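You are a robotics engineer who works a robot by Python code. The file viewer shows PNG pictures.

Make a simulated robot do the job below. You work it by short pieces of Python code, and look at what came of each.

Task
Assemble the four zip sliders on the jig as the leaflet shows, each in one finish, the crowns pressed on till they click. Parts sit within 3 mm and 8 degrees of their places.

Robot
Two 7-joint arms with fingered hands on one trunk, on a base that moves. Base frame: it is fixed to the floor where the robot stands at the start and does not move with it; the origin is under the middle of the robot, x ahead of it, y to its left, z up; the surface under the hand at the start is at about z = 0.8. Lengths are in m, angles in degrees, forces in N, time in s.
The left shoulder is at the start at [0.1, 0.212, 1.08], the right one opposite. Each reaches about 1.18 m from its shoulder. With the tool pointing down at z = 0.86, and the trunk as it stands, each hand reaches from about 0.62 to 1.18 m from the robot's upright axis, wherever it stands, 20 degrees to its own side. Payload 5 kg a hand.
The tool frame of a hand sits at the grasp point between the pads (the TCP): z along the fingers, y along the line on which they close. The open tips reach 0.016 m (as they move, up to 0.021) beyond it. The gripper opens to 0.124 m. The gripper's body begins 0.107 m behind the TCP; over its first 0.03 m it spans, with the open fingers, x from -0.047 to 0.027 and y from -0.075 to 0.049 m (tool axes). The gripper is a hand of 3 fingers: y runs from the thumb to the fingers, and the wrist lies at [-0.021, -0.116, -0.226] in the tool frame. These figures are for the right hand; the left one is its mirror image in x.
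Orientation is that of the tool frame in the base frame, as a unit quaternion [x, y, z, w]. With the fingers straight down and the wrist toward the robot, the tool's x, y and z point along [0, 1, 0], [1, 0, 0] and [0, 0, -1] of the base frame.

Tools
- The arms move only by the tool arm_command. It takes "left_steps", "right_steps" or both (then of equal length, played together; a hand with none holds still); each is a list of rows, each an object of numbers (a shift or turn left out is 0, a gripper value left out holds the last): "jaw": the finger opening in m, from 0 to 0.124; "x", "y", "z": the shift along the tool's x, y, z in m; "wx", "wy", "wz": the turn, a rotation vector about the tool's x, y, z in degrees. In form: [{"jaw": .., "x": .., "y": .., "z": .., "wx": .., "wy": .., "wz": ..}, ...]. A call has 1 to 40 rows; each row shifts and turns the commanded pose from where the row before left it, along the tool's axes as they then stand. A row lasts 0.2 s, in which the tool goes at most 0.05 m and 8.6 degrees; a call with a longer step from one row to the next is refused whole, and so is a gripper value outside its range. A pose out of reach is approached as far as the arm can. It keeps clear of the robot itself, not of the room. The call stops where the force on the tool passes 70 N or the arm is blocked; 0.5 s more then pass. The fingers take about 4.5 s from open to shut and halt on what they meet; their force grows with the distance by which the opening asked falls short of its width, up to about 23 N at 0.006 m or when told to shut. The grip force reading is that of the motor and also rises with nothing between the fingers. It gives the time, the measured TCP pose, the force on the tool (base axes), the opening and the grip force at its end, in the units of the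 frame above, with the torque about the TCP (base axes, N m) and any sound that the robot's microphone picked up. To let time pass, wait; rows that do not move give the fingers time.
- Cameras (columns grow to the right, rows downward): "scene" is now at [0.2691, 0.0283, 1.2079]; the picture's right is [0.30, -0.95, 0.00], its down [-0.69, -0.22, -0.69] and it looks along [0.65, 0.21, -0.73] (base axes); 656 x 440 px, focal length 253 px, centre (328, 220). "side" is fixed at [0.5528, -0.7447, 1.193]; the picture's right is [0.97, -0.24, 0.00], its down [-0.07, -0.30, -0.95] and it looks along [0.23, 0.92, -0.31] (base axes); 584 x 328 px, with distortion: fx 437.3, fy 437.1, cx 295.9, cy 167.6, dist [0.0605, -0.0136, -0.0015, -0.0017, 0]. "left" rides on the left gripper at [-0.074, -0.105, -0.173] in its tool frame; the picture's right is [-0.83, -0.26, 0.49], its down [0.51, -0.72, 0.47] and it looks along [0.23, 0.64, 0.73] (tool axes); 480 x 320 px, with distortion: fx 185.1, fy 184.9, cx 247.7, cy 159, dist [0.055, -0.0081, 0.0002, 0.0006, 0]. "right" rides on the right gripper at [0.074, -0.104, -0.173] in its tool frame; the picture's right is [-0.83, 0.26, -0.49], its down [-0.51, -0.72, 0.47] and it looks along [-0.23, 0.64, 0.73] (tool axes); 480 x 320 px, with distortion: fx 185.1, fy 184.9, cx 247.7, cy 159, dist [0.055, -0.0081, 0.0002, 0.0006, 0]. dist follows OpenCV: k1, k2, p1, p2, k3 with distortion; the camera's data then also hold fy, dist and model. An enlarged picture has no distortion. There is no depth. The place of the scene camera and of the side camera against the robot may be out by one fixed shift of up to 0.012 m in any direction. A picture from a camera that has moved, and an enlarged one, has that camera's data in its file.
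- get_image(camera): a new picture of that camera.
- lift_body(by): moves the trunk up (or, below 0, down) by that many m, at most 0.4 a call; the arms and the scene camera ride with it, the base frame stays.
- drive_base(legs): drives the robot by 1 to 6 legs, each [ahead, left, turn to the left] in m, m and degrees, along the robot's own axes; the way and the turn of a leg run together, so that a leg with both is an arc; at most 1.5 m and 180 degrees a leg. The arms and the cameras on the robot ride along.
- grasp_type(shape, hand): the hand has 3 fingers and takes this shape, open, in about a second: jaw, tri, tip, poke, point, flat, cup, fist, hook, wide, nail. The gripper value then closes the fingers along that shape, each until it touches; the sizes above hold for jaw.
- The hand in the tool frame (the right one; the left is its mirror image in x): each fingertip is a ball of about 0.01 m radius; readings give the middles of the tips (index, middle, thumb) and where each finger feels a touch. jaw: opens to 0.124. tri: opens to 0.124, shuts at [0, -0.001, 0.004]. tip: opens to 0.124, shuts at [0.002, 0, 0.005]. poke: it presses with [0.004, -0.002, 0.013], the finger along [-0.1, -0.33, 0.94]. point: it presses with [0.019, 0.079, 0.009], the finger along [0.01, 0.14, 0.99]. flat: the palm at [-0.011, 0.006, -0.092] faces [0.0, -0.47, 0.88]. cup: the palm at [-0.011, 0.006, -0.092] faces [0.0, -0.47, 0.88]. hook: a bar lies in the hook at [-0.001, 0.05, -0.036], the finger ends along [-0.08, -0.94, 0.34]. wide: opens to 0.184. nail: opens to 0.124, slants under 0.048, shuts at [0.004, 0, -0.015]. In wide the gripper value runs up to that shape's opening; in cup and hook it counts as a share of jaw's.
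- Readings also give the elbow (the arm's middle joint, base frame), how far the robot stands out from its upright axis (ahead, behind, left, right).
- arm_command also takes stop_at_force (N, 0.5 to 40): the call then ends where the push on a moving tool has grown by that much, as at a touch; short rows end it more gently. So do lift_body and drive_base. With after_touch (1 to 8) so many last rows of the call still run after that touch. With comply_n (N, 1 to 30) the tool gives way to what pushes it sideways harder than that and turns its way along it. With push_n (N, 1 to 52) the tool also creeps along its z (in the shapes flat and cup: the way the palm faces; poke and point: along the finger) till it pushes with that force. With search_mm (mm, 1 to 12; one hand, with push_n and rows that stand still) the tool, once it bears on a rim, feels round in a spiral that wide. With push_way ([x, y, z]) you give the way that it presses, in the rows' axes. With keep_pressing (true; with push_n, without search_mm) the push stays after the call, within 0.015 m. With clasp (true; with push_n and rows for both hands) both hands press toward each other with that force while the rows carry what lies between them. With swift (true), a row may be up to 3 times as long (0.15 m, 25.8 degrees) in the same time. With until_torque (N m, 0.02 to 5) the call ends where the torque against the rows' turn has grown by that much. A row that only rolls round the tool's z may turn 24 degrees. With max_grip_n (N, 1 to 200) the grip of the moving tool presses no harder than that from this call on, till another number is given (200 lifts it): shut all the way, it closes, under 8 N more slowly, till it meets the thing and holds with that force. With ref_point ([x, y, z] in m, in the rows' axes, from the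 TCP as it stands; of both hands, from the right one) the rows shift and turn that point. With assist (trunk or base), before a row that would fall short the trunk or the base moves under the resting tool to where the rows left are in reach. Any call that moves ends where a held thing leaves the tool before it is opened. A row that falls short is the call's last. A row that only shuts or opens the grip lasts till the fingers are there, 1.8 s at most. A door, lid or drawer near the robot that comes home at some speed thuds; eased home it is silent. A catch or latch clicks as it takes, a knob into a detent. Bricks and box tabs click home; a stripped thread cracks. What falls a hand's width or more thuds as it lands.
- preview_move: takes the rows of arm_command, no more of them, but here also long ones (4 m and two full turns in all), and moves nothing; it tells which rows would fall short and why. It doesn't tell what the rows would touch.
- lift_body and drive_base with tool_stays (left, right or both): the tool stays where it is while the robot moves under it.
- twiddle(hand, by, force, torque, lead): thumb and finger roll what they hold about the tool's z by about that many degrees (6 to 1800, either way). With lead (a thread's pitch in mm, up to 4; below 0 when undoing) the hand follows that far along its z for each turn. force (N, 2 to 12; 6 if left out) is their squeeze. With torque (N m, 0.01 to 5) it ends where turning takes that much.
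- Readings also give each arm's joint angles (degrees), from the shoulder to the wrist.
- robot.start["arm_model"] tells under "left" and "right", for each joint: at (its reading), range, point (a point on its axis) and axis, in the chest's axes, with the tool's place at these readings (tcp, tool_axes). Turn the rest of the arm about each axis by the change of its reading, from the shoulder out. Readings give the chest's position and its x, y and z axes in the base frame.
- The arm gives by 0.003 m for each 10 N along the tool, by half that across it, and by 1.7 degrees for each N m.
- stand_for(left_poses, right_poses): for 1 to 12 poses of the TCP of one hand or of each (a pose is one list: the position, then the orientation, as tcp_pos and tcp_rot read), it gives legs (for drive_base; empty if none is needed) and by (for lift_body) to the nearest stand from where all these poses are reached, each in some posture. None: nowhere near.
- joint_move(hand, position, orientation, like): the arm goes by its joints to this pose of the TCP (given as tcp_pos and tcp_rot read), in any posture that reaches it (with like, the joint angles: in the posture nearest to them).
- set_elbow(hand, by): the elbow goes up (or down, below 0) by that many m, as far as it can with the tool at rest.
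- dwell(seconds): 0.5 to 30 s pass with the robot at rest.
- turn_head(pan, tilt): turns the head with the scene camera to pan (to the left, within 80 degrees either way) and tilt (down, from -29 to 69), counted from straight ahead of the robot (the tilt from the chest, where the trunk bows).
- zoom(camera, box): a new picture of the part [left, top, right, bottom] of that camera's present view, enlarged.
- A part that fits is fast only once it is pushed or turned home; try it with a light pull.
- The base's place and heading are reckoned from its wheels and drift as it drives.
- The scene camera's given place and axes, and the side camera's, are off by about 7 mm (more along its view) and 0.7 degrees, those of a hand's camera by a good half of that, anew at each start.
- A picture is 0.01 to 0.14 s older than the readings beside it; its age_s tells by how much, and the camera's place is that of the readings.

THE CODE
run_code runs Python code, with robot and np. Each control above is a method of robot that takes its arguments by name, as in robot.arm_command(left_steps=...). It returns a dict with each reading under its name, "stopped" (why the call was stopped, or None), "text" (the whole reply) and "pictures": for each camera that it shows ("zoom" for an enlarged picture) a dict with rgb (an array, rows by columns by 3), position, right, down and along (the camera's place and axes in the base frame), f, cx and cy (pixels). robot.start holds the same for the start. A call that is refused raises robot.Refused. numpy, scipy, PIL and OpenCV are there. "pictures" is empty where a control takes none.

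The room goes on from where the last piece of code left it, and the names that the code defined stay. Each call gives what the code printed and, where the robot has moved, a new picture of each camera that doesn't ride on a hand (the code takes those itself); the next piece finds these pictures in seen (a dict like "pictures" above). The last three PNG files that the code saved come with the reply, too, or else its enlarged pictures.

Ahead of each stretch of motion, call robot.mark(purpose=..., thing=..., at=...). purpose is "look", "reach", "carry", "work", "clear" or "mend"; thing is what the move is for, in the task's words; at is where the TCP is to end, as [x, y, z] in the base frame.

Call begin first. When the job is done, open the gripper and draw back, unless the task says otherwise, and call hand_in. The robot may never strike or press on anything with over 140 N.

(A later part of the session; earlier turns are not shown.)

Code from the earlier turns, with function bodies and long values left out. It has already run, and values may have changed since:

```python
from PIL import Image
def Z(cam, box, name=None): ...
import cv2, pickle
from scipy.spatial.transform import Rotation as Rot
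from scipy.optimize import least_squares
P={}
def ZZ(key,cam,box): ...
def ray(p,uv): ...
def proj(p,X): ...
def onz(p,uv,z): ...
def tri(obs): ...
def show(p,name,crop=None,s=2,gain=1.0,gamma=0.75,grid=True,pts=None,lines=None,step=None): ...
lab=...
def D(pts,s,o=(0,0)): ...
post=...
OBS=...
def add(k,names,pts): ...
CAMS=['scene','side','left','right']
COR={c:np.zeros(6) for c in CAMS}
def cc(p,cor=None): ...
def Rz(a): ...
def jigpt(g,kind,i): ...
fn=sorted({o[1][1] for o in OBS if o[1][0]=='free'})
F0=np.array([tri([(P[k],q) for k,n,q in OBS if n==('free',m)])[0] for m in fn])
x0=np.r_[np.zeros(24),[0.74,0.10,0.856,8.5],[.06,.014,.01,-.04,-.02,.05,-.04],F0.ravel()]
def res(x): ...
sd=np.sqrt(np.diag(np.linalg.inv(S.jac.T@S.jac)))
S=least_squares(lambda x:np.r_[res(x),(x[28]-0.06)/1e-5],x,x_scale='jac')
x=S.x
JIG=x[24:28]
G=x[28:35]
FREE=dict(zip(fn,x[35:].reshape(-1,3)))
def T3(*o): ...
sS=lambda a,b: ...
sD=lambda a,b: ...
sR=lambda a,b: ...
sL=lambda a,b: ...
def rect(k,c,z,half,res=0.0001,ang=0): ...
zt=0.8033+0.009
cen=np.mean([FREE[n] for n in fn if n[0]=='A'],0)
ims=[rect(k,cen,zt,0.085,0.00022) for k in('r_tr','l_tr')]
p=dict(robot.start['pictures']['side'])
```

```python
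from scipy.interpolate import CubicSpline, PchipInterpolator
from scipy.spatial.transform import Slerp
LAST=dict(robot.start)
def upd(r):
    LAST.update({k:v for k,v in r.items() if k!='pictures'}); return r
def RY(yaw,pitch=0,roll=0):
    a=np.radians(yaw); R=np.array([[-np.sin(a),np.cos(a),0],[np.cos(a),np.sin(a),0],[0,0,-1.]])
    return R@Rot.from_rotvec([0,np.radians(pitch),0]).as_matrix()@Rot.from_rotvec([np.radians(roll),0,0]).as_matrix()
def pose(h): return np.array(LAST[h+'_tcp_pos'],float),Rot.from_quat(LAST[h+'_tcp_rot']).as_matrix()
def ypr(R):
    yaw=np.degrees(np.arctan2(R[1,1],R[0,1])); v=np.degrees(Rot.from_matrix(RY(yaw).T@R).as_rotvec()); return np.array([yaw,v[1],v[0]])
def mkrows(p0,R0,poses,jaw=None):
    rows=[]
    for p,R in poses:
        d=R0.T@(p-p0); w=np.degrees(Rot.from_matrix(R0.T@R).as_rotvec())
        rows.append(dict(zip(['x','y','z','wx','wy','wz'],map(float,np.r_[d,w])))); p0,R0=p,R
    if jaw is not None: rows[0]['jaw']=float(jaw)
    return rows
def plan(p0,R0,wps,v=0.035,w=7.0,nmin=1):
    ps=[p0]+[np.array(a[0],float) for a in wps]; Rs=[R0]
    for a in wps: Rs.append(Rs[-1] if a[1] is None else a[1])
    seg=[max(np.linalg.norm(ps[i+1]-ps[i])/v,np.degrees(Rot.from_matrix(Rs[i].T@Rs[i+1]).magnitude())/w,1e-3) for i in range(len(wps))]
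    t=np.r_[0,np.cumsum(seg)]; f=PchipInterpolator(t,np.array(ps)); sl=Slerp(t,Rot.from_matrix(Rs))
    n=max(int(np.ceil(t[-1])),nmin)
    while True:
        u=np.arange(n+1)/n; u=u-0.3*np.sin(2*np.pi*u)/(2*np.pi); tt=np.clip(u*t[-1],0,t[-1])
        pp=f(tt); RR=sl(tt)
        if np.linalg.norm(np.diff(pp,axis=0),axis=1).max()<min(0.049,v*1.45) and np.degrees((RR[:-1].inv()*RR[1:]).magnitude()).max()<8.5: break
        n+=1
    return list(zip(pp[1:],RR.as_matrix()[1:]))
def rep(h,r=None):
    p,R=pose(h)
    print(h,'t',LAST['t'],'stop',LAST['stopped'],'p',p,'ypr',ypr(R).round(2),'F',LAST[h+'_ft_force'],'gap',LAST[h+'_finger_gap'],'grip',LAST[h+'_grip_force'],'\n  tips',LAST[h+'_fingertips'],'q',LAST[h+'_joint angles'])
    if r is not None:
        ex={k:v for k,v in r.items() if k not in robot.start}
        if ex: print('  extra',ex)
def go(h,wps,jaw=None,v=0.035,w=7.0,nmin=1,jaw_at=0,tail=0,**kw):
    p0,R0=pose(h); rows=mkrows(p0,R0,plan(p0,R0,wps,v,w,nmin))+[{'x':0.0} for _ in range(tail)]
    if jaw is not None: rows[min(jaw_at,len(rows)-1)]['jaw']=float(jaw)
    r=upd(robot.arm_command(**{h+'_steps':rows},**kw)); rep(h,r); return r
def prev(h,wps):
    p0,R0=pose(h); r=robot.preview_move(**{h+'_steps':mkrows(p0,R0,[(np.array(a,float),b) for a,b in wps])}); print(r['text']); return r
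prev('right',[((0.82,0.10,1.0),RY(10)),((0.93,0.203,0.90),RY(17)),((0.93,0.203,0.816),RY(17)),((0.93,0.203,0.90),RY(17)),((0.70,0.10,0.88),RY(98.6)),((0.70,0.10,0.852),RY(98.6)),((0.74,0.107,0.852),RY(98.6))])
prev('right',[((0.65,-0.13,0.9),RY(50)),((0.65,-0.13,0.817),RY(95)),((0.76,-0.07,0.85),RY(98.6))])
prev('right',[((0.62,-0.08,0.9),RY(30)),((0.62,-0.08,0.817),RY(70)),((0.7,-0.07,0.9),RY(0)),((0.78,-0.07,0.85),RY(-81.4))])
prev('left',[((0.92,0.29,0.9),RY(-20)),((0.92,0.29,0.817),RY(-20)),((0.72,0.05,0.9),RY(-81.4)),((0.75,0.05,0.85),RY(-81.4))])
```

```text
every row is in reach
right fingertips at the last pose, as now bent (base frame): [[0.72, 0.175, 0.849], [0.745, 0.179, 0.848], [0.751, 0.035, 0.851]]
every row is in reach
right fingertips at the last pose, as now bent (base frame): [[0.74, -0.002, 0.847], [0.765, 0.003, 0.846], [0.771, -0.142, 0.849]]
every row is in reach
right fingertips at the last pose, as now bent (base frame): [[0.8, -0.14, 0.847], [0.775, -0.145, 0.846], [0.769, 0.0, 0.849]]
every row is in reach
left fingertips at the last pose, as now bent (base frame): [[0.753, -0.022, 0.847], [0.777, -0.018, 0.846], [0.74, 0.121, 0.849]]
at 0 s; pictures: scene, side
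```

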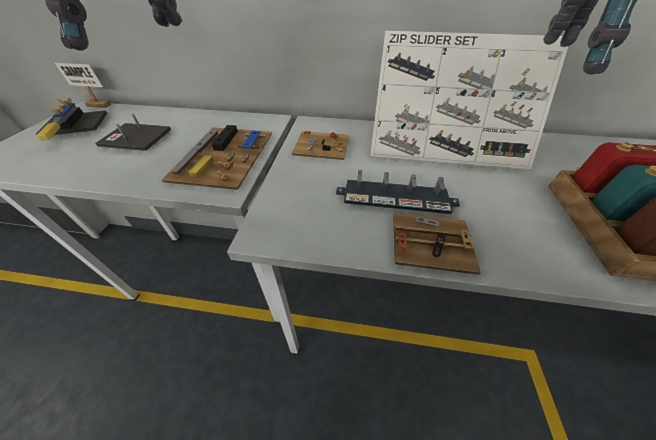

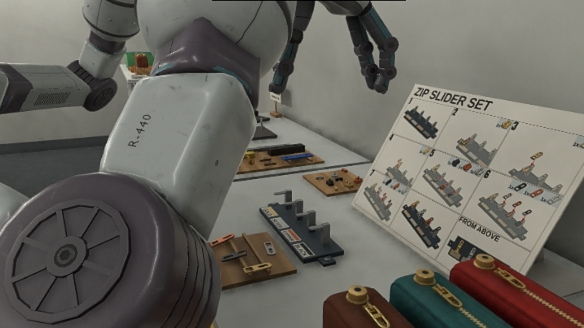

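```python
BASEF={'scene':(253,253,328,220,656,440,None),'side':(437.3,437.1,295.9,167.6,584,328,[0.0605,-0.0136,-0.0015,-0.0017,0]),'left':(185.1,184.9,247.7,159,480,320,[0.055,-0.0081,0.0002,0.0006,0]),'right':(185.1,184.9,247.7,159,480,320,[0.055,-0.0081,0.0002,0.0006,0])}
def look(key,cam,X,zoom=6):
    p=dict(robot.get_image(camera=cam)['pictures'][cam]); p['cam']=cam; P['full_'+cam]=p; q=cc(p)
    fx,fy,cx,cy,W,H,dist=BASEF[cam]
    Xc=np.stack([q['right'],q['down'],q['along']])@(np.array(X)-q['position'])
    uv=cv2.projectPoints(Xc[None],np.zeros(3),np.zeros(3),np.array([[fx,0,cx],[0,fy,cy],[0,0,1.]]),np.array(dist or [0.]*5))[0].ravel()
    w,h=round(W/zoom),round(H/zoom); l=int(np.clip(round(uv[0]-w/2),0,W-w)); t=int(np.clip(round(uv[1]-h/2),0,H-h))
    z=ZZ(key,cam,[l,t,l+w,t+h]); z['tcp']={k:pose(k) for k in('left','right')}; return z
def JW(x,y,z,st=0): return JIG[:3]+Rz(JIG[3])@np.array([x,y-0.06*st,z])
look('r_j01','right',JW(-.01,-.03,-.01)); look('r_j23','right',JW(-.01,-.15,-.01)); look('s_j01','scene',JW(-.01,-.06,-.01))
look('r_tg','right',[0.648,-0.131,0.81]);look('r_ts','right',[0.688,-0.055,0.805]);look('r_tk','right',[0.62,-0.08,0.81]);look('r_tc','right',[0.60,-0.012,0.81])
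robot.mark(purpose='reach',thing='gold slider body',at=[0.932,0.201,0.817])
r=upd(robot.grasp_type(shape='tip',hand='right')); rep('right',r)
r=go('right',[((0.82,0.09,0.99),RY(10)),((0.930,0.201,0.865),RY(17))],jaw=0.024,v=0.028)
print(r['text'])
gb=[0.93,0.208,0.807]
look('r1','right',gb,4);look('l1','left',gb);look('d1','side',[0.93,0.208,0.84]);look('s1','scene',gb)
show(P['full_right'],'a.png');show(P['r1'],'b.png',s=3);show(P['d1'],'c.png')
```

```text
right t 0.9 stop None p [ 0.7518 -0.1541  1.1117] ypr [-0.16  0.08 -0.08] F [0.0, 0.1, 0.8] gap 0.1192 grip 0.1 
  tips [[0.0009, 0.0663, 0.0045], [-0.0132, -0.0041, -0.0514], [0.0005, -0.0718, 0.0016]] q [115.2, 34.4, -39.8, 108.5, 55.9, -115.2, 48.7]
right t 5.0 stop None p [0.9305 0.2005 0.867 ] ypr [17.09 -0.23  0.12] F [0.3, -0.2, -0.4] gap 0.0236 grip 0.0 
  tips [[0.0019, 0.0205, 0.0044], [-0.0127, -0.0049, -0.0575], [-0.0005, -0.0227, 0.0029]] q [117.4, 3.9, -72.8, 66.4, 49.8, -74.0, 43.5]
  extra {"right joints allow a turn about the tool's z of": [80.0, -80.0]}
t: 5.0
left_tcp_pos: [0.5823, 0.4021, 1.1354]
left_tcp_rot: [0.707, 0.707, 0.0, 0.0]
left_ft_force: [0.7, 0.4, -0.5]
left_torque: [-0.03, 0.0, 0.02]
left_finger_gap: 0.1235
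left_grip_force: 0.0
left_shape: jaw
left_fingertips: [[-0.0095, 0.0716, 0.0034], [0.0159, 0.071, 0.0052], [-0.0002, -0.0713, 0.0022]]
left_joint angles: [99.3, 66.0, -12.8, 122.2, 78.7, -113.6, 37.9]
left_elbow: [0.2978, 0.644, 1.0169]
right_tcp_pos: [0.9305, 0.2005, 0.867]
right_tcp_rot: [0.594, 0.804, -0.002, 0.001]
right_ft_force: [0.3, -0.2, -0.4]
right_torque: [-0.02, -0.03, -0.03]
right_finger_gap: 0.0236
right_grip_force: 0.0
right_shape: tip
right_fingertips: [[0.0019, 0.0205, 0.0044], [-0.0127, -0.0049, -0.0575], [-0.0005, -0.0227, 0.0029]]
right_joint angles: [117.4, 3.9, -72.8, 66.4, 49.8, -74.0, 43.5]
right_elbow: [0.5755, -0.2115, 1.0162]
right joints allow a turn about the tool's z of: [80.0, -80.0]
trunk travel left (down, up): [-0.269, 0.295]
robot x, y, heading: [0.0013, 0.0009, 0.3]
stands out: [0.988, 0.298, 0.741, 0.3]
chest position: [0.0849, -0.0015, 1.0916]
chest axes: [[0.8043, -0.0001, -0.5942], [0.0, 1.0, -0.0001], [0.5942, 0.0, 0.8043]]
head pan, tilt: [17.5, 46.6]
at 5 s; pictures: scene, side, a.png, b.png, c.png
```

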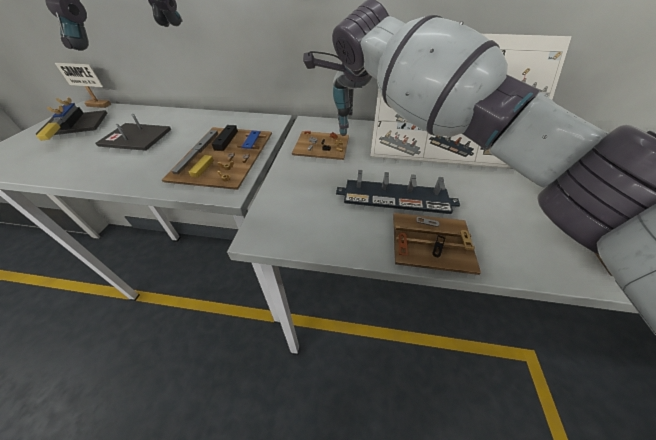

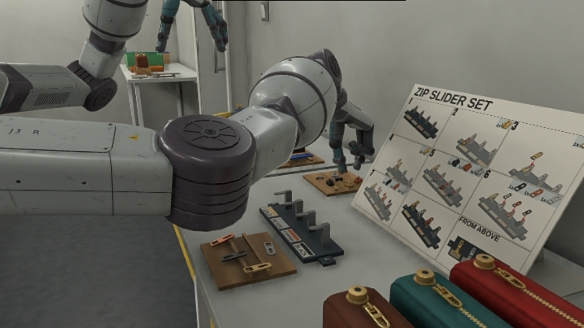

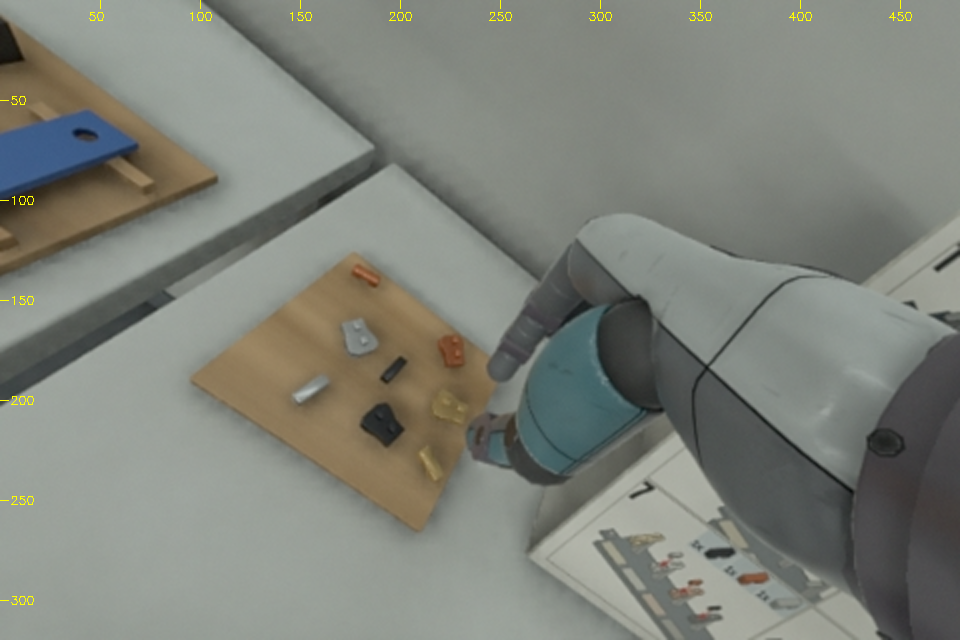

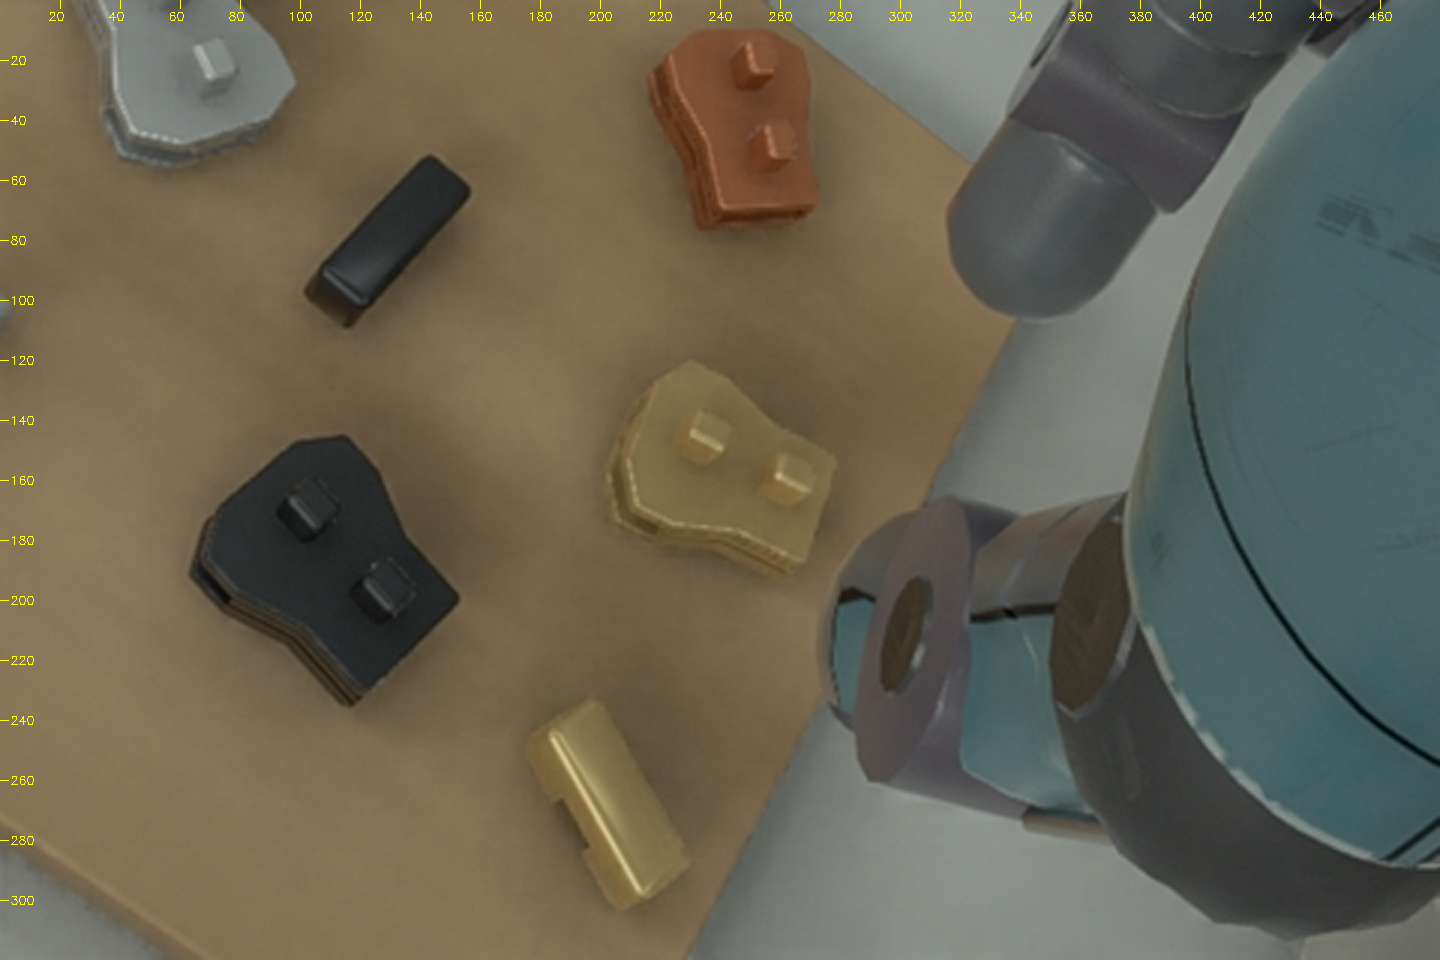

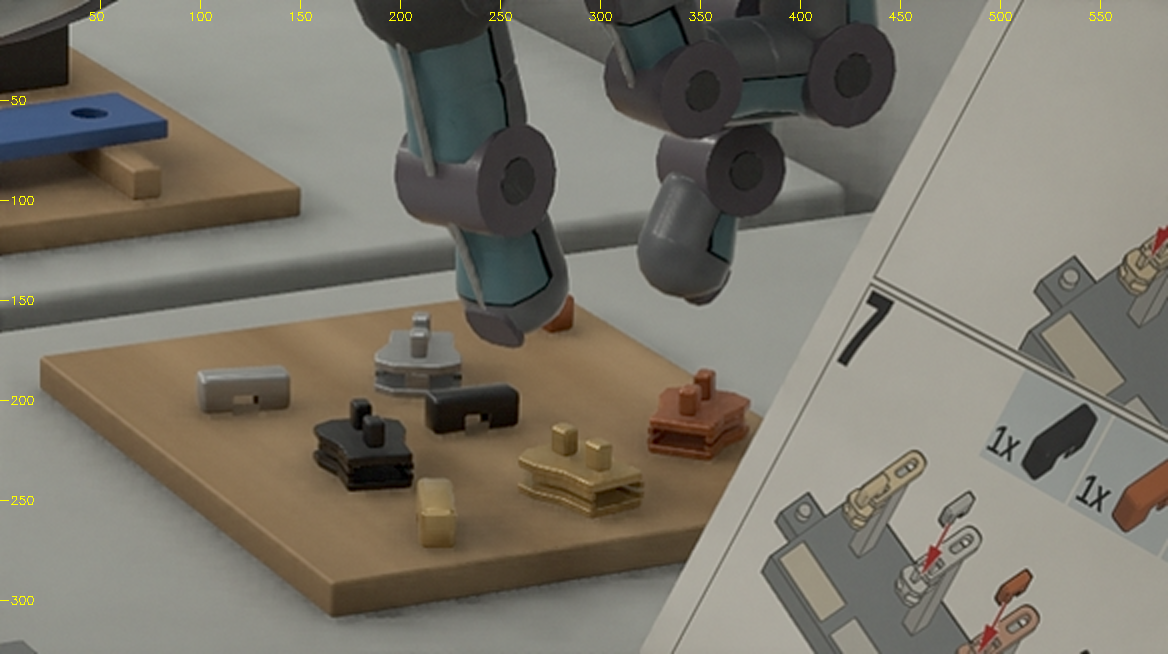

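```python
def tips(h):
    p,R=pose(h); return p+np.array(LAST[h+'_fingertips'])@R.T
tp=tips('right'); mid=(tp[0]+tp[2])/2
look('r1_tray','right',[0.919,0.258,0.802],2.1)
look('r1_g','right',[0.93,0.208,0.807]);look('r1_k','right',[0.889,0.215,0.807]);look('r1_s','right',[0.90,0.275,0.807]);look('r1_c','right',[0.95,0.24,0.807]);look('r1_cc','right',[0.95,0.31,0.807])
look('r1_f','right',mid,5);look('l1_f','left',mid);look('s1_f','scene',mid)
def circ(p,X,r,n=48):
    d=X-p['position']; L=np.linalg.norm(d); d/=L; a=np.cross(d,[0,0,1.]);a/=np.linalg.norm(a);b=np.cross(d,a);t=np.linspace(0,2*np.pi,n+1)[:,None]
    return proj(p,X+r/np.sqrt(1-(r/L)**2)*(a*np.cos(t)+b*np.sin(t)))
def around(k,X,half=70,s=4,**kw):
    u=proj(cc(k),X); h,w=P[k]['rgb'].shape[:2]; hx,hy=(half,half) if np.isscalar(half) else half
    x0=int(np.clip(u[0]-hx,0,w-2*hx)); y0=int(np.clip(u[1]-hy,0,h-2*hy)); print(k,'crop origin',x0,y0,'s',s)
    return show(P[k],None,[x0,y0,x0+2*hx,y0+2*hy],s=s,**kw)
def sheet(ims,name,cols=2):
    h=max(i.shape[0] for i in ims);w=max(i.shape[1] for i in ims);rows=-(-len(ims)//cols)
    out=np.zeros((rows*h,min(cols,len(ims))*w,3),np.uint8)
    for j,i in enumerate(ims): out[j//cols*h:j//cols*h+i.shape[0],j%cols*w:j%cols*w+i.shape[1]]=i
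    Image.fromarray(out).save(name)
TIPS1=tp
sheet([around(k,mid,hh,s=ss,lines=[circ(cc(k),tp[0],0.0092),circ(cc(k),tp[2],0.0104)]) for k,hh,ss in(('r1_f',150,2),('l1_f',75,4),('s1_f',75,4),('d1',100,3))],'a.png')
show(P['r1_tray'],'b.png',s=3,pts=[proj(cc('r1_tray'),FREE[n]) for n in fn[:4]])
sheet([rect('r1_g',(0.9305,0.209),0.8095,0.018,0.00005,-73),rect('r1_k',(0.894,0.233),0.8095,0.018,0.00005,-94)],'c.png')
```

```text
r1_f crop origin 88 8 s 2
l1_f crop origin 165 84 s 4
s1_f crop origin 255 146 s 4
d1 crop origin 197 13 s 3
at 5 s; pictures: a.png, b.png, c.png
```

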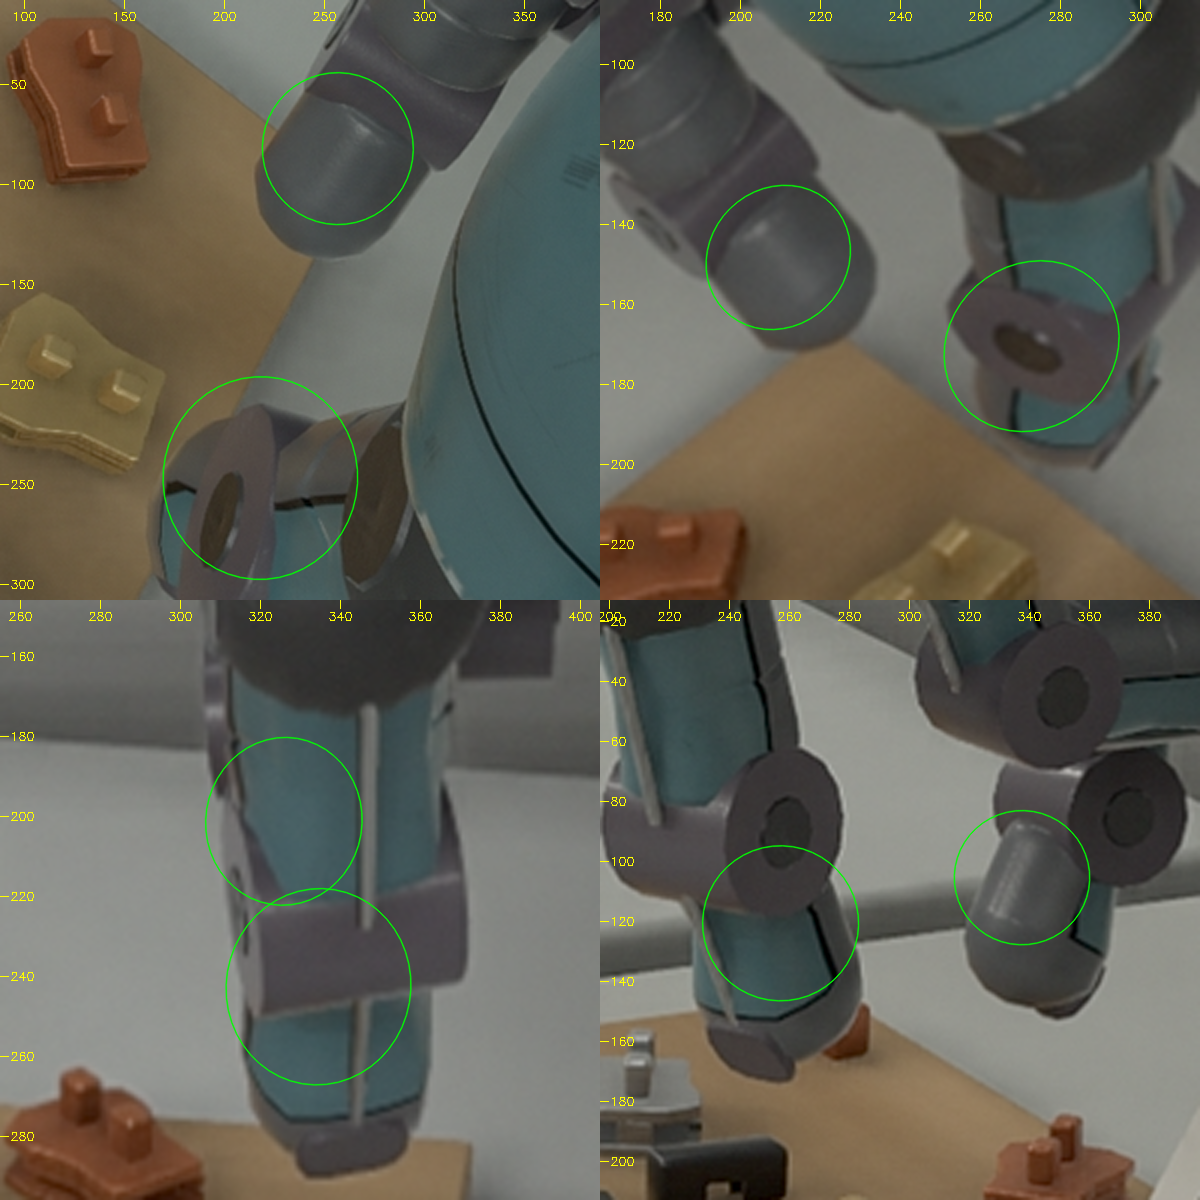

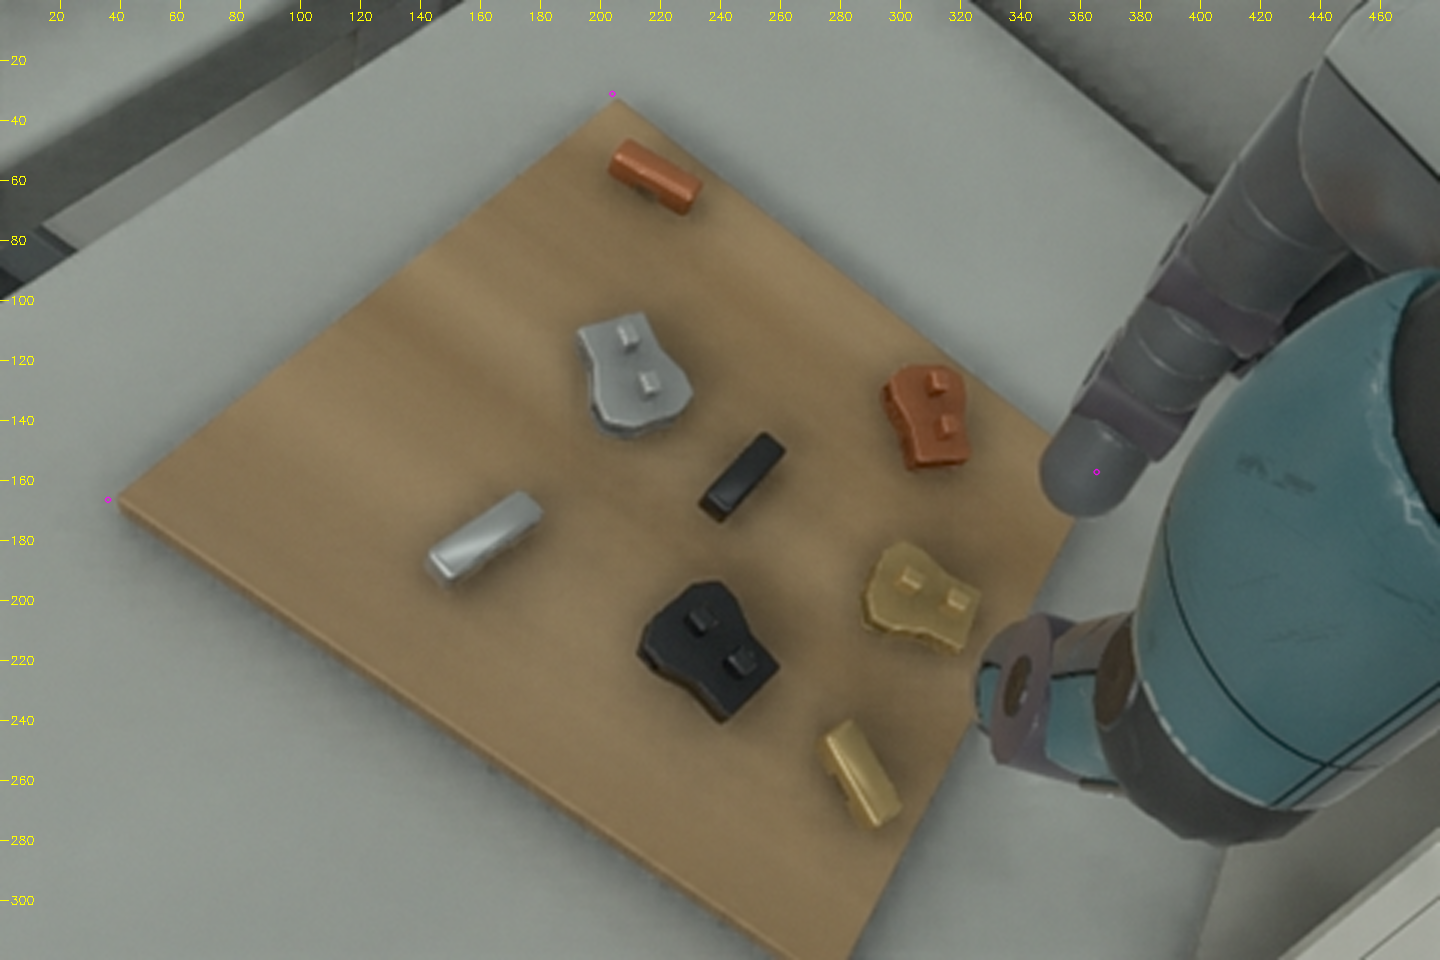

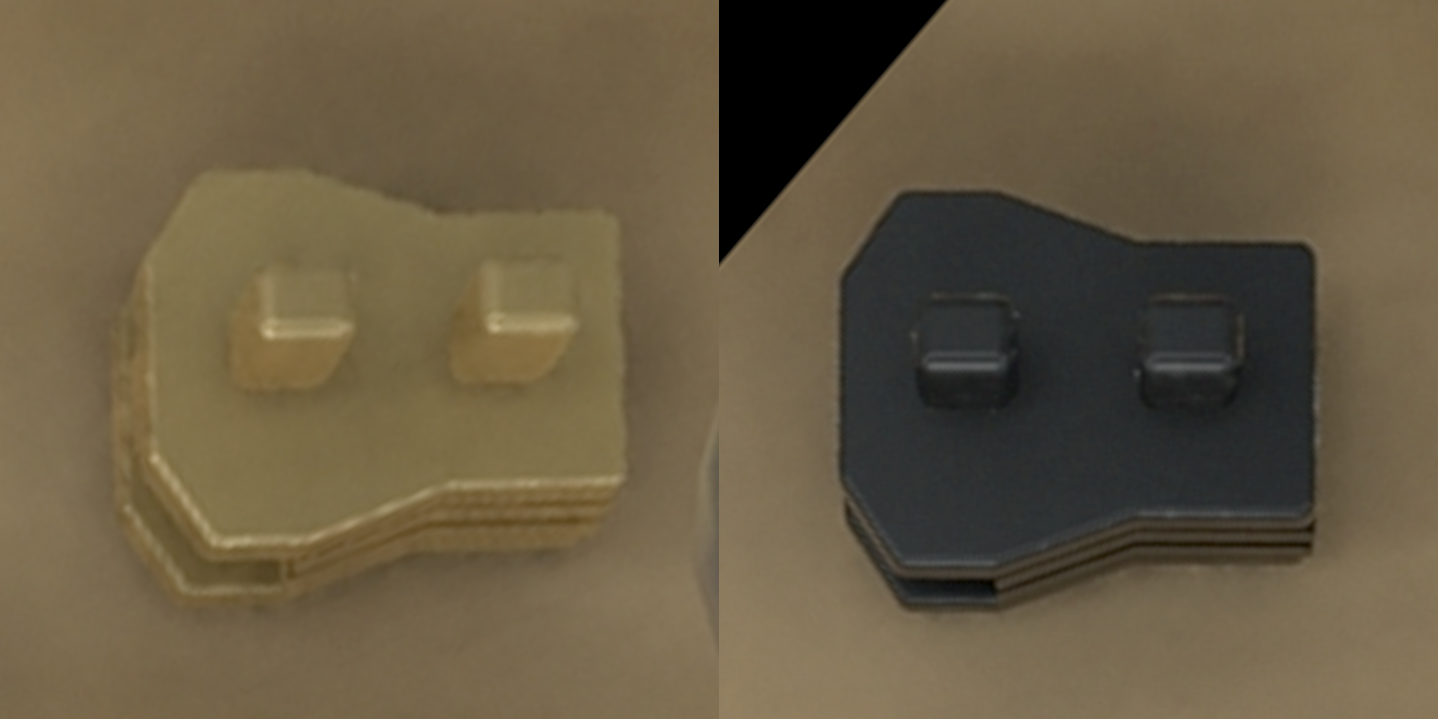

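```python
def camR(p):
    R=np.stack([p['right'],p['down'],p['along']],1); U,_,Vt=np.linalg.svd(R); return U@Vt
p0=np.array(robot.start['right_tcp_pos']);R0=Rot.from_quat(robot.start['right_tcp_rot']).as_matrix()
print(R0.T@(P['r_jig']['position']-p0), (R0.T@camR(P['r_jig'])).T)
p1,R1=pose('right')
for k in('r1','r1_f','r1_tray'): print(P[k]['position'],R1.T@(P[k]['position']-p1),(R1.T@camR(P[k])).T.ravel())
r=robot.get_image(camera='right'); print(r['text'])
AM=robot.start['arm_model']
def fk(h,q):
    m=AM[h]; R=np.eye(3); t=np.zeros(3)
    for a,pt,ax,qq in zip(m['at'],m['point'],m['axis'],q):
        ax=np.array(ax)/np.linalg.norm(ax); Q=Rot.from_rotvec(ax*np.radians(qq-a)).as_matrix(); pt=np.array(pt)
        t=t+R@(pt-Q@pt); R=R@Q
    C=np.array(LAST['chest axes']).T
    return np.array(LAST['chest position'])+C@(R@m['tcp']+t), C@R@np.array(m['tool_axes']).T
for rd in(robot.start,LAST):
    a,b=fk('right',rd['right_joint angles']); print(a,ypr(b),rd['right_tcp_pos'])
print(P['s1']['position'],P['s_tr']['position'],P['l1']['position'],P['l_tr']['position'])
```

```text
[ 0.0737 -0.1045 -0.1745] [[-0.8294  0.2636 -0.4926]
 [-0.5082 -0.7223  0.4691]
 [-0.2322  0.6394  0.733 ]]
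[0.8073 0.2407 1.039 ] [ 0.0739 -0.1063 -0.1721] [-0.8299  0.2637 -0.4916 -0.5075 -0.7228  0.4691 -0.2316  0.6388  0.7337]
[0.8073 0.2407 1.039 ] [ 0.0739 -0.1063 -0.1721] [-0.8299  0.2637 -0.4916 -0.5075 -0.7228  0.4691 -0.2316  0.6388  0.7337]
[0.8073 0.2407 1.039 ] [ 0.0739 -0.1063 -0.1721] [-0.8299  0.2637 -0.4916 -0.5075 -0.7228  0.4691 -0.2316  0.6388  0.7337]
taken
[ 0.7529 -0.1562  1.1124] [ 0.0074 -0.031   0.0864] [0.7518, -0.154, 1.1116]
[0.93   0.1998 0.8659] [17.1476 -0.1801  0.1607] [0.9305, 0.2005, 0.867]
[0.2691 0.0284 1.208 ] [0.2691 0.0283 1.2079] [0.4797 0.327  1.3096] [0.4797 0.3269 1.3096]
at 5 s; pictures: none, as the robot has not moved
```

```python
from scipy.spatial import ConvexHull
from scipy.ndimage import map_coordinates, gaussian_filter1d
T0={'right':(np.array([0.074,-0.104,-0.173]),R0.T@camR(P['r_jig'])),'left':(np.array([-0.074,-0.105,-0.173]),Rot.from_quat(robot.start['left_tcp_rot']).as_matrix().T@camR(P['l_jig']))}
def hp(p):
    if isinstance(p,str): p=P[p]
    t,Q=T0[p['cam']]; R=camR(p)@Q.T; return p['position']-R@t,R
def pose(h):
    p=dict(robot.get_image(camera=h)['pictures'][h]); p['cam']=h; return hp(p)
def inset(poly,b):
    poly=np.array(poly,float); n=len(poly)
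    if np.sum(poly[:,0]*np.roll(poly[:,1],-1)-poly[:,1]*np.roll(poly[:,0],-1))<0: poly=poly[::-1]
    e=np.roll(poly,-1,0)-poly; e/=np.linalg.norm(e,axis=1)[:,None]; nn=np.c_[-e[:,1],e[:,0]]; n0=np.roll(nn,1,0)
    return poly+b*(nn+n0)/(1+np.sum(nn*n0,1))[:,None]
def prism(poly,z0,z1,b):
    q=inset(poly,b); return (np.r_[np.c_[q,np.full(len(q),z0+b)],np.c_[q,np.full(len(q),z1-b)]]/1000,b/1000)
def box(x0,x1,y0,y1,z0,z1,b): return prism([(x0,y0),(x1,y0),(x1,y1),(x0,y1)],z0,z1,b)
DM=dict(bL=24,bw=14,bW=19,bh=8,lh=5.8,ll=5,lw=3.8,ls=5.5,lc=-12,cL=20,cw=7,ch=9,cb=1.3,pl=14,pw=10,tl=20.5,tw=9.4,tz1=-2.0,tz0=-5.2,tc=3.0,tt=5,lz=-42,lx0=-47.1,lx1=-25.3,lW=50.1)
def m_body(d=DM):
    w,W,L,h=d['bw']/2,d['bW']/2,d['bL'],d['bh']
    o=[box(-9.8,0,-w,w,0,h,.4),prism([(-9,w),(-16,W),(-16,-W),(-9,-w)],0,h,.4)]
    for z0,z1 in((0,1.8),(h-1.8,h)): o.append(prism([(-9,w),(-16,W),(-21,W),(-L,5),(-L,-5),(-21,-W),(-16,-W),(-9,-w)],z0,z1,.4))
    for s in(1,-1): c=d['lc']+s*d['ls']; o.append(box(c-d['ll']/2,c+d['ll']/2,-d['lw']/2,d['lw']/2,h-1,h+d['lh'],.7))
    return o
def m_crown(d=DM): return [box(-d['cL']/2,d['cL']/2,-d['cw']/2,d['cw']/2,0,d['ch'],d['cb'])]
def m_post(d=DM):
    w=d['tw']/2;L=d['tl']
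    return [box(0,d['pl'],-d['pw']/2,d['pw']/2,d['lz']-.4,0,.4),prism([(1,w),(-L+d['tc'],w),(-L,d['tt']/2),(-L,-d['tt']/2),(-L+d['tc'],-w),(1,-w)],d['tz0'],d['tz1'],.2)]
def m_label(d=DM): return [box(d['lx0'],d['lx1'],-d['lW']/2,d['lW']/2,d['lz'],d['lz']+.05,0.0)]
def place(m,p,R): return [(p+V@R.T,b) for V,b in m]
def raydist(o,d,a,b):
    ts=np.linspace(0,1,12)[:,None]; C=a+ts*(b-a)-o; s=d@C.T
    dd=np.sqrt(np.maximum((C*C).sum(1)[None]-s*s,0)); j=dd.argmin(1); i=np.arange(len(d)); return dd[i,j],s[i,j]
def silh(c,pcs,step=2.5,occ=(),others=(),margin=1.0,inner=False):
    # samples on outer silhouette: (piece,i,j,t,normal)
    hulls=[]
    for V,b in list(pcs)+list(others):
        u=proj(c,V); H=ConvexHull(u); hulls.append((u,H,b*c['f']/((V.mean(0)-c['position'])@c['along'])))
    out=[]
    for n,(V,b) in enumerate(pcs):
        u,H,bp=hulls[n]; vs=H.vertices
        for i,j in zip(vs,np.roll(vs,-1)):
            e=u[j]-u[i]; L=np.linalg.norm(e)
            if L<3: continue
            nr=np.array([e[1],-e[0]])/L; m=max(int(L/step),1); t=(np.arange(m)+.5)/m
            q=u[i]+t[:,None]*e+nr*bp; ok=np.ones(m,bool)
            for n2,(u2,H2,b2) in enumerate(hulls):
                if n2!=n and not(inner and n2<len(pcs)): ok&=((q+nr*margin)@H2.equations[:,:2].T+H2.equations[:,2]).max(1)>b2+margin*.5
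            X=V[i]+t[:,None]*(V[j]-V[i]); d=X-c['position']; dist=np.linalg.norm(d,axis=1); d/=dist[:,None]
            for a,bb,r in occ:
                dd,s=raydist(c['position'],d,a,bb); ok&=~((dd<r)&(s<dist+0.004))
            h,w=c['rgb'].shape[:2]; ok&=(q[:,0]>6)&(q[:,0]<w-6)&(q[:,1]>6)&(q[:,1]<h-6)
            out+=[(n,i,j,tt,nr[0],nr[1]) for tt in t[ok]]
    return np.array(out).reshape(-1,6)
def spts(c,pcs,S):
    n=S[:,0].astype(int); off=np.r_[0,np.cumsum([len(V) for V,b in pcs])]; V=np.vstack([V for V,b in pcs]); b=np.array([b for V_,b in pcs])[n]
    A=V[off[n]+S[:,1].astype(int)];B=V[off[n]+S[:,2].astype(int)]; X=A+S[:,3:4]*(B-A)
    N=np.cross(B-A,X-c['position']); N/=np.linalg.norm(N,axis=1)[:,None]
    return proj(c,X+N*b[:,None])
def esearch(c,q,nr,rng):
    if 'lin' not in c: c['lin']=(c['rgb'].astype(np.float32)/255)**0.8
    im=c['lin']; s=np.arange(-rng-2,rng+2.01,.25); tg=np.c_[-nr[:,1],nr[:,0]]; prof=0
    for a in(-1,0,1):
        Q=q[:,None]+a*tg[:,None]+s[None,:,None]*nr[:,None]-.5
        prof=prof+np.stack([map_coordinates(im[...,k],[Q[...,1],Q[...,0]],order=1,mode='nearest') for k in range(3)],-1)/3
    g=gaussian_filter1d(prof,2.5,axis=1,order=1)*4; gl=g.mean(-1,keepdims=True)
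    g=np.sqrt(gl[...,0]**2+4*((g-gl)**2).sum(-1))
    pk=np.zeros_like(g,bool); pk[:,1:-1]=(g[:,1:-1]>=g[:,:-2])&(g[:,1:-1]>g[:,2:])
    sc=g*pk*np.exp(-.5*(s/(rng*.8))**2)*(np.abs(s)<=rng); j=np.clip(sc.argmax(1),1,len(s)-2); i=np.arange(len(q))
    a,b,d=g[i,j-1],g[i,j],g[i,j+1]; off=s[j]+.25*np.clip(.5*(a-d)/(a-2*b+d-1e-9),-1,1)
    w=np.clip((b-0.004)/0.025,0,1)*(sc.max(1)>0)
    return q+off[:,None]*nr,w
def efit(x0,items,extra=None,rngs=(5,3,2),sig=0.4,xs=None,camf=None):
    # items: (key, fun(x)->pieces, occ, others_fun)
    x=np.array(x0,float); camf=camf or (lambda k,x:cc(k))
    for rng in rngs:
        M=[]
        for k,f,occ,oth in items:
            c=camf(k,x); pcs=f(x); S=silh(c,pcs,occ=occ,others=oth(x) if oth else ())
            if len(S)==0: continue
            e,w=esearch(P[k],spts(c,pcs,S),S[:,4:],rng); ok=w>0
            if ok.sum(): M.append((k,f,S[ok],e[ok],w[ok]))
        def rs(x,split=False):
            C={};Fc={}; o=[]
            for k,f,S,e,w in M:
                if k not in C: C[k]=camf(k,x)
                if f not in Fc: Fc[f]=f(x)
                r=((spts(C[k],Fc[f],S)-e)*S[:,4:]).sum(1)/sig
                o.append(r if split else w*np.sign(r)*np.sqrt(2*np.log1p(r*r/2)))
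            if split: return o
            if extra: o.append(extra(x))
            return np.concatenate(o)
        R=least_squares(rs,x,x_scale='jac',max_nfev=15); x=R.x
    efit.info=[(m[0],len(r),round(float(np.median(np.abs(r))*sig),2)) for m,r in zip(M,rs(x,True))]; efit.M=M
    try: efit.sd=np.sqrt(np.diag(np.linalg.inv(R.jac.T@R.jac)))
    except Exception: efit.sd=None
    return x
def olines(c,pcs):
    o=[]
    for V,b in pcs:
        u=proj(c,V); bp=b*c['f']/((V.mean(0)-c['position'])@c['along']); t=np.linspace(0,2*np.pi,12,endpoint=False)
        u=(u[:,None]+bp*np.c_[np.cos(t),np.sin(t)][None]).reshape(-1,2); v=ConvexHull(u).vertices; o.append(u[np.r_[v,v[0]]])
    return o
# rough poses (narrow end centre, heading) from the rectified view
px=lambda a,b:np.array([cen[0]+(a-386)*0.00022,cen[1]-(b-386)*0.00022])+[0.001,0.002]
BODY={'gold':[*px(443,668),-72.5],'black':[*px(252,558),-94],'copper':[*px(555,545),-126],'silver':[*px(412,220),70]}
CROWN={'gold':[*px(265,677),72],'black':[*px(396,408),3],'copper':[*px(568,120),106],'silver':[*px(197,299),-4]}
zA=0.8017
for nm,v in list(BODY.items()):
    f=lambda x:place(m_body(),np.r_[x[:2],zA],Rz(x[2])); BODY[nm]=efit(v,[(k,f,(),None) for k in('r_tr','l_tr','s_tr','d_tr')],rngs=(6,4,3,2)); print(nm,BODY[nm],efit.info)
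for nm,v in list(CROWN.items()):
    f=lambda x:place(m_crown(),np.r_[x[:2],zA],Rz(x[2])); CROWN[nm]=efit(v,[(k,f,(),None) for k in('r_tr','l_tr','s_tr','d_tr')],rngs=(6,4,3,2)); print(nm,CROWN[nm],efit.info)
def allparts(): return sum([place(m_body(),np.r_[v[:2],zA],Rz(v[2])) for v in BODY.values()]+[place(m_crown(),np.r_[v[:2],zA],Rz(v[2])) for v in CROWN.values()],[])
show(P['r_tr'],'a.png',s=3,lines=olines(cc('r_tr'),allparts()));show(P['d_tr'],'b.png',[90,60,490,270],s=4,lines=olines(cc('d_tr'),allparts()))
```

```text
gold [  0.9343   0.1973 -72.141 ] [('r_tr', 73, 0.28), ('l_tr', 57, 0.89), ('s_tr', 57, 0.22), ('d_tr', 68, 0.34)]
black [  0.8917   0.2224 -94.5654] [('r_tr', 83, 0.45), ('l_tr', 65, 0.38), ('s_tr', 58, 0.57), ('d_tr', 57, 0.26)]
copper [   0.9593    0.2251 -128.5431] [('r_tr', 59, 0.19), ('l_tr', 56, 0.79), ('s_tr', 55, 0.35), ('d_tr', 56, 0.61)]
silver [ 0.9267  0.2971 67.9842] [('r_tr', 74, 0.32), ('l_tr', 59, 0.87), ('s_tr', 56, 0.24), ('d_tr', 54, 0.47)]
gold [ 0.8946  0.1961 73.0662] [('r_tr', 39, 0.6), ('l_tr', 35, 0.46), ('s_tr', 38, 0.48), ('d_tr', 29, 0.35)]
black [0.9232 0.2543 4.4237] [('r_tr', 38, 0.4), ('l_tr', 30, 0.66), ('s_tr', 27, 0.55), ('d_tr', 31, 0.38)]
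copper [  0.9613   0.318  108.156 ] [('r_tr', 48, 0.4), ('l_tr', 27, 0.95), ('s_tr', 36, 0.62), ('d_tr', 35, 0.8)]
silver [ 0.879   0.2785 -4.9492] [('r_tr', 48, 0.22), ('l_tr', 28, 0.29), ('s_tr', 32, 0.28), ('d_tr', 40, 0.76)]
at 5 s; pictures: a.png, b.png
```

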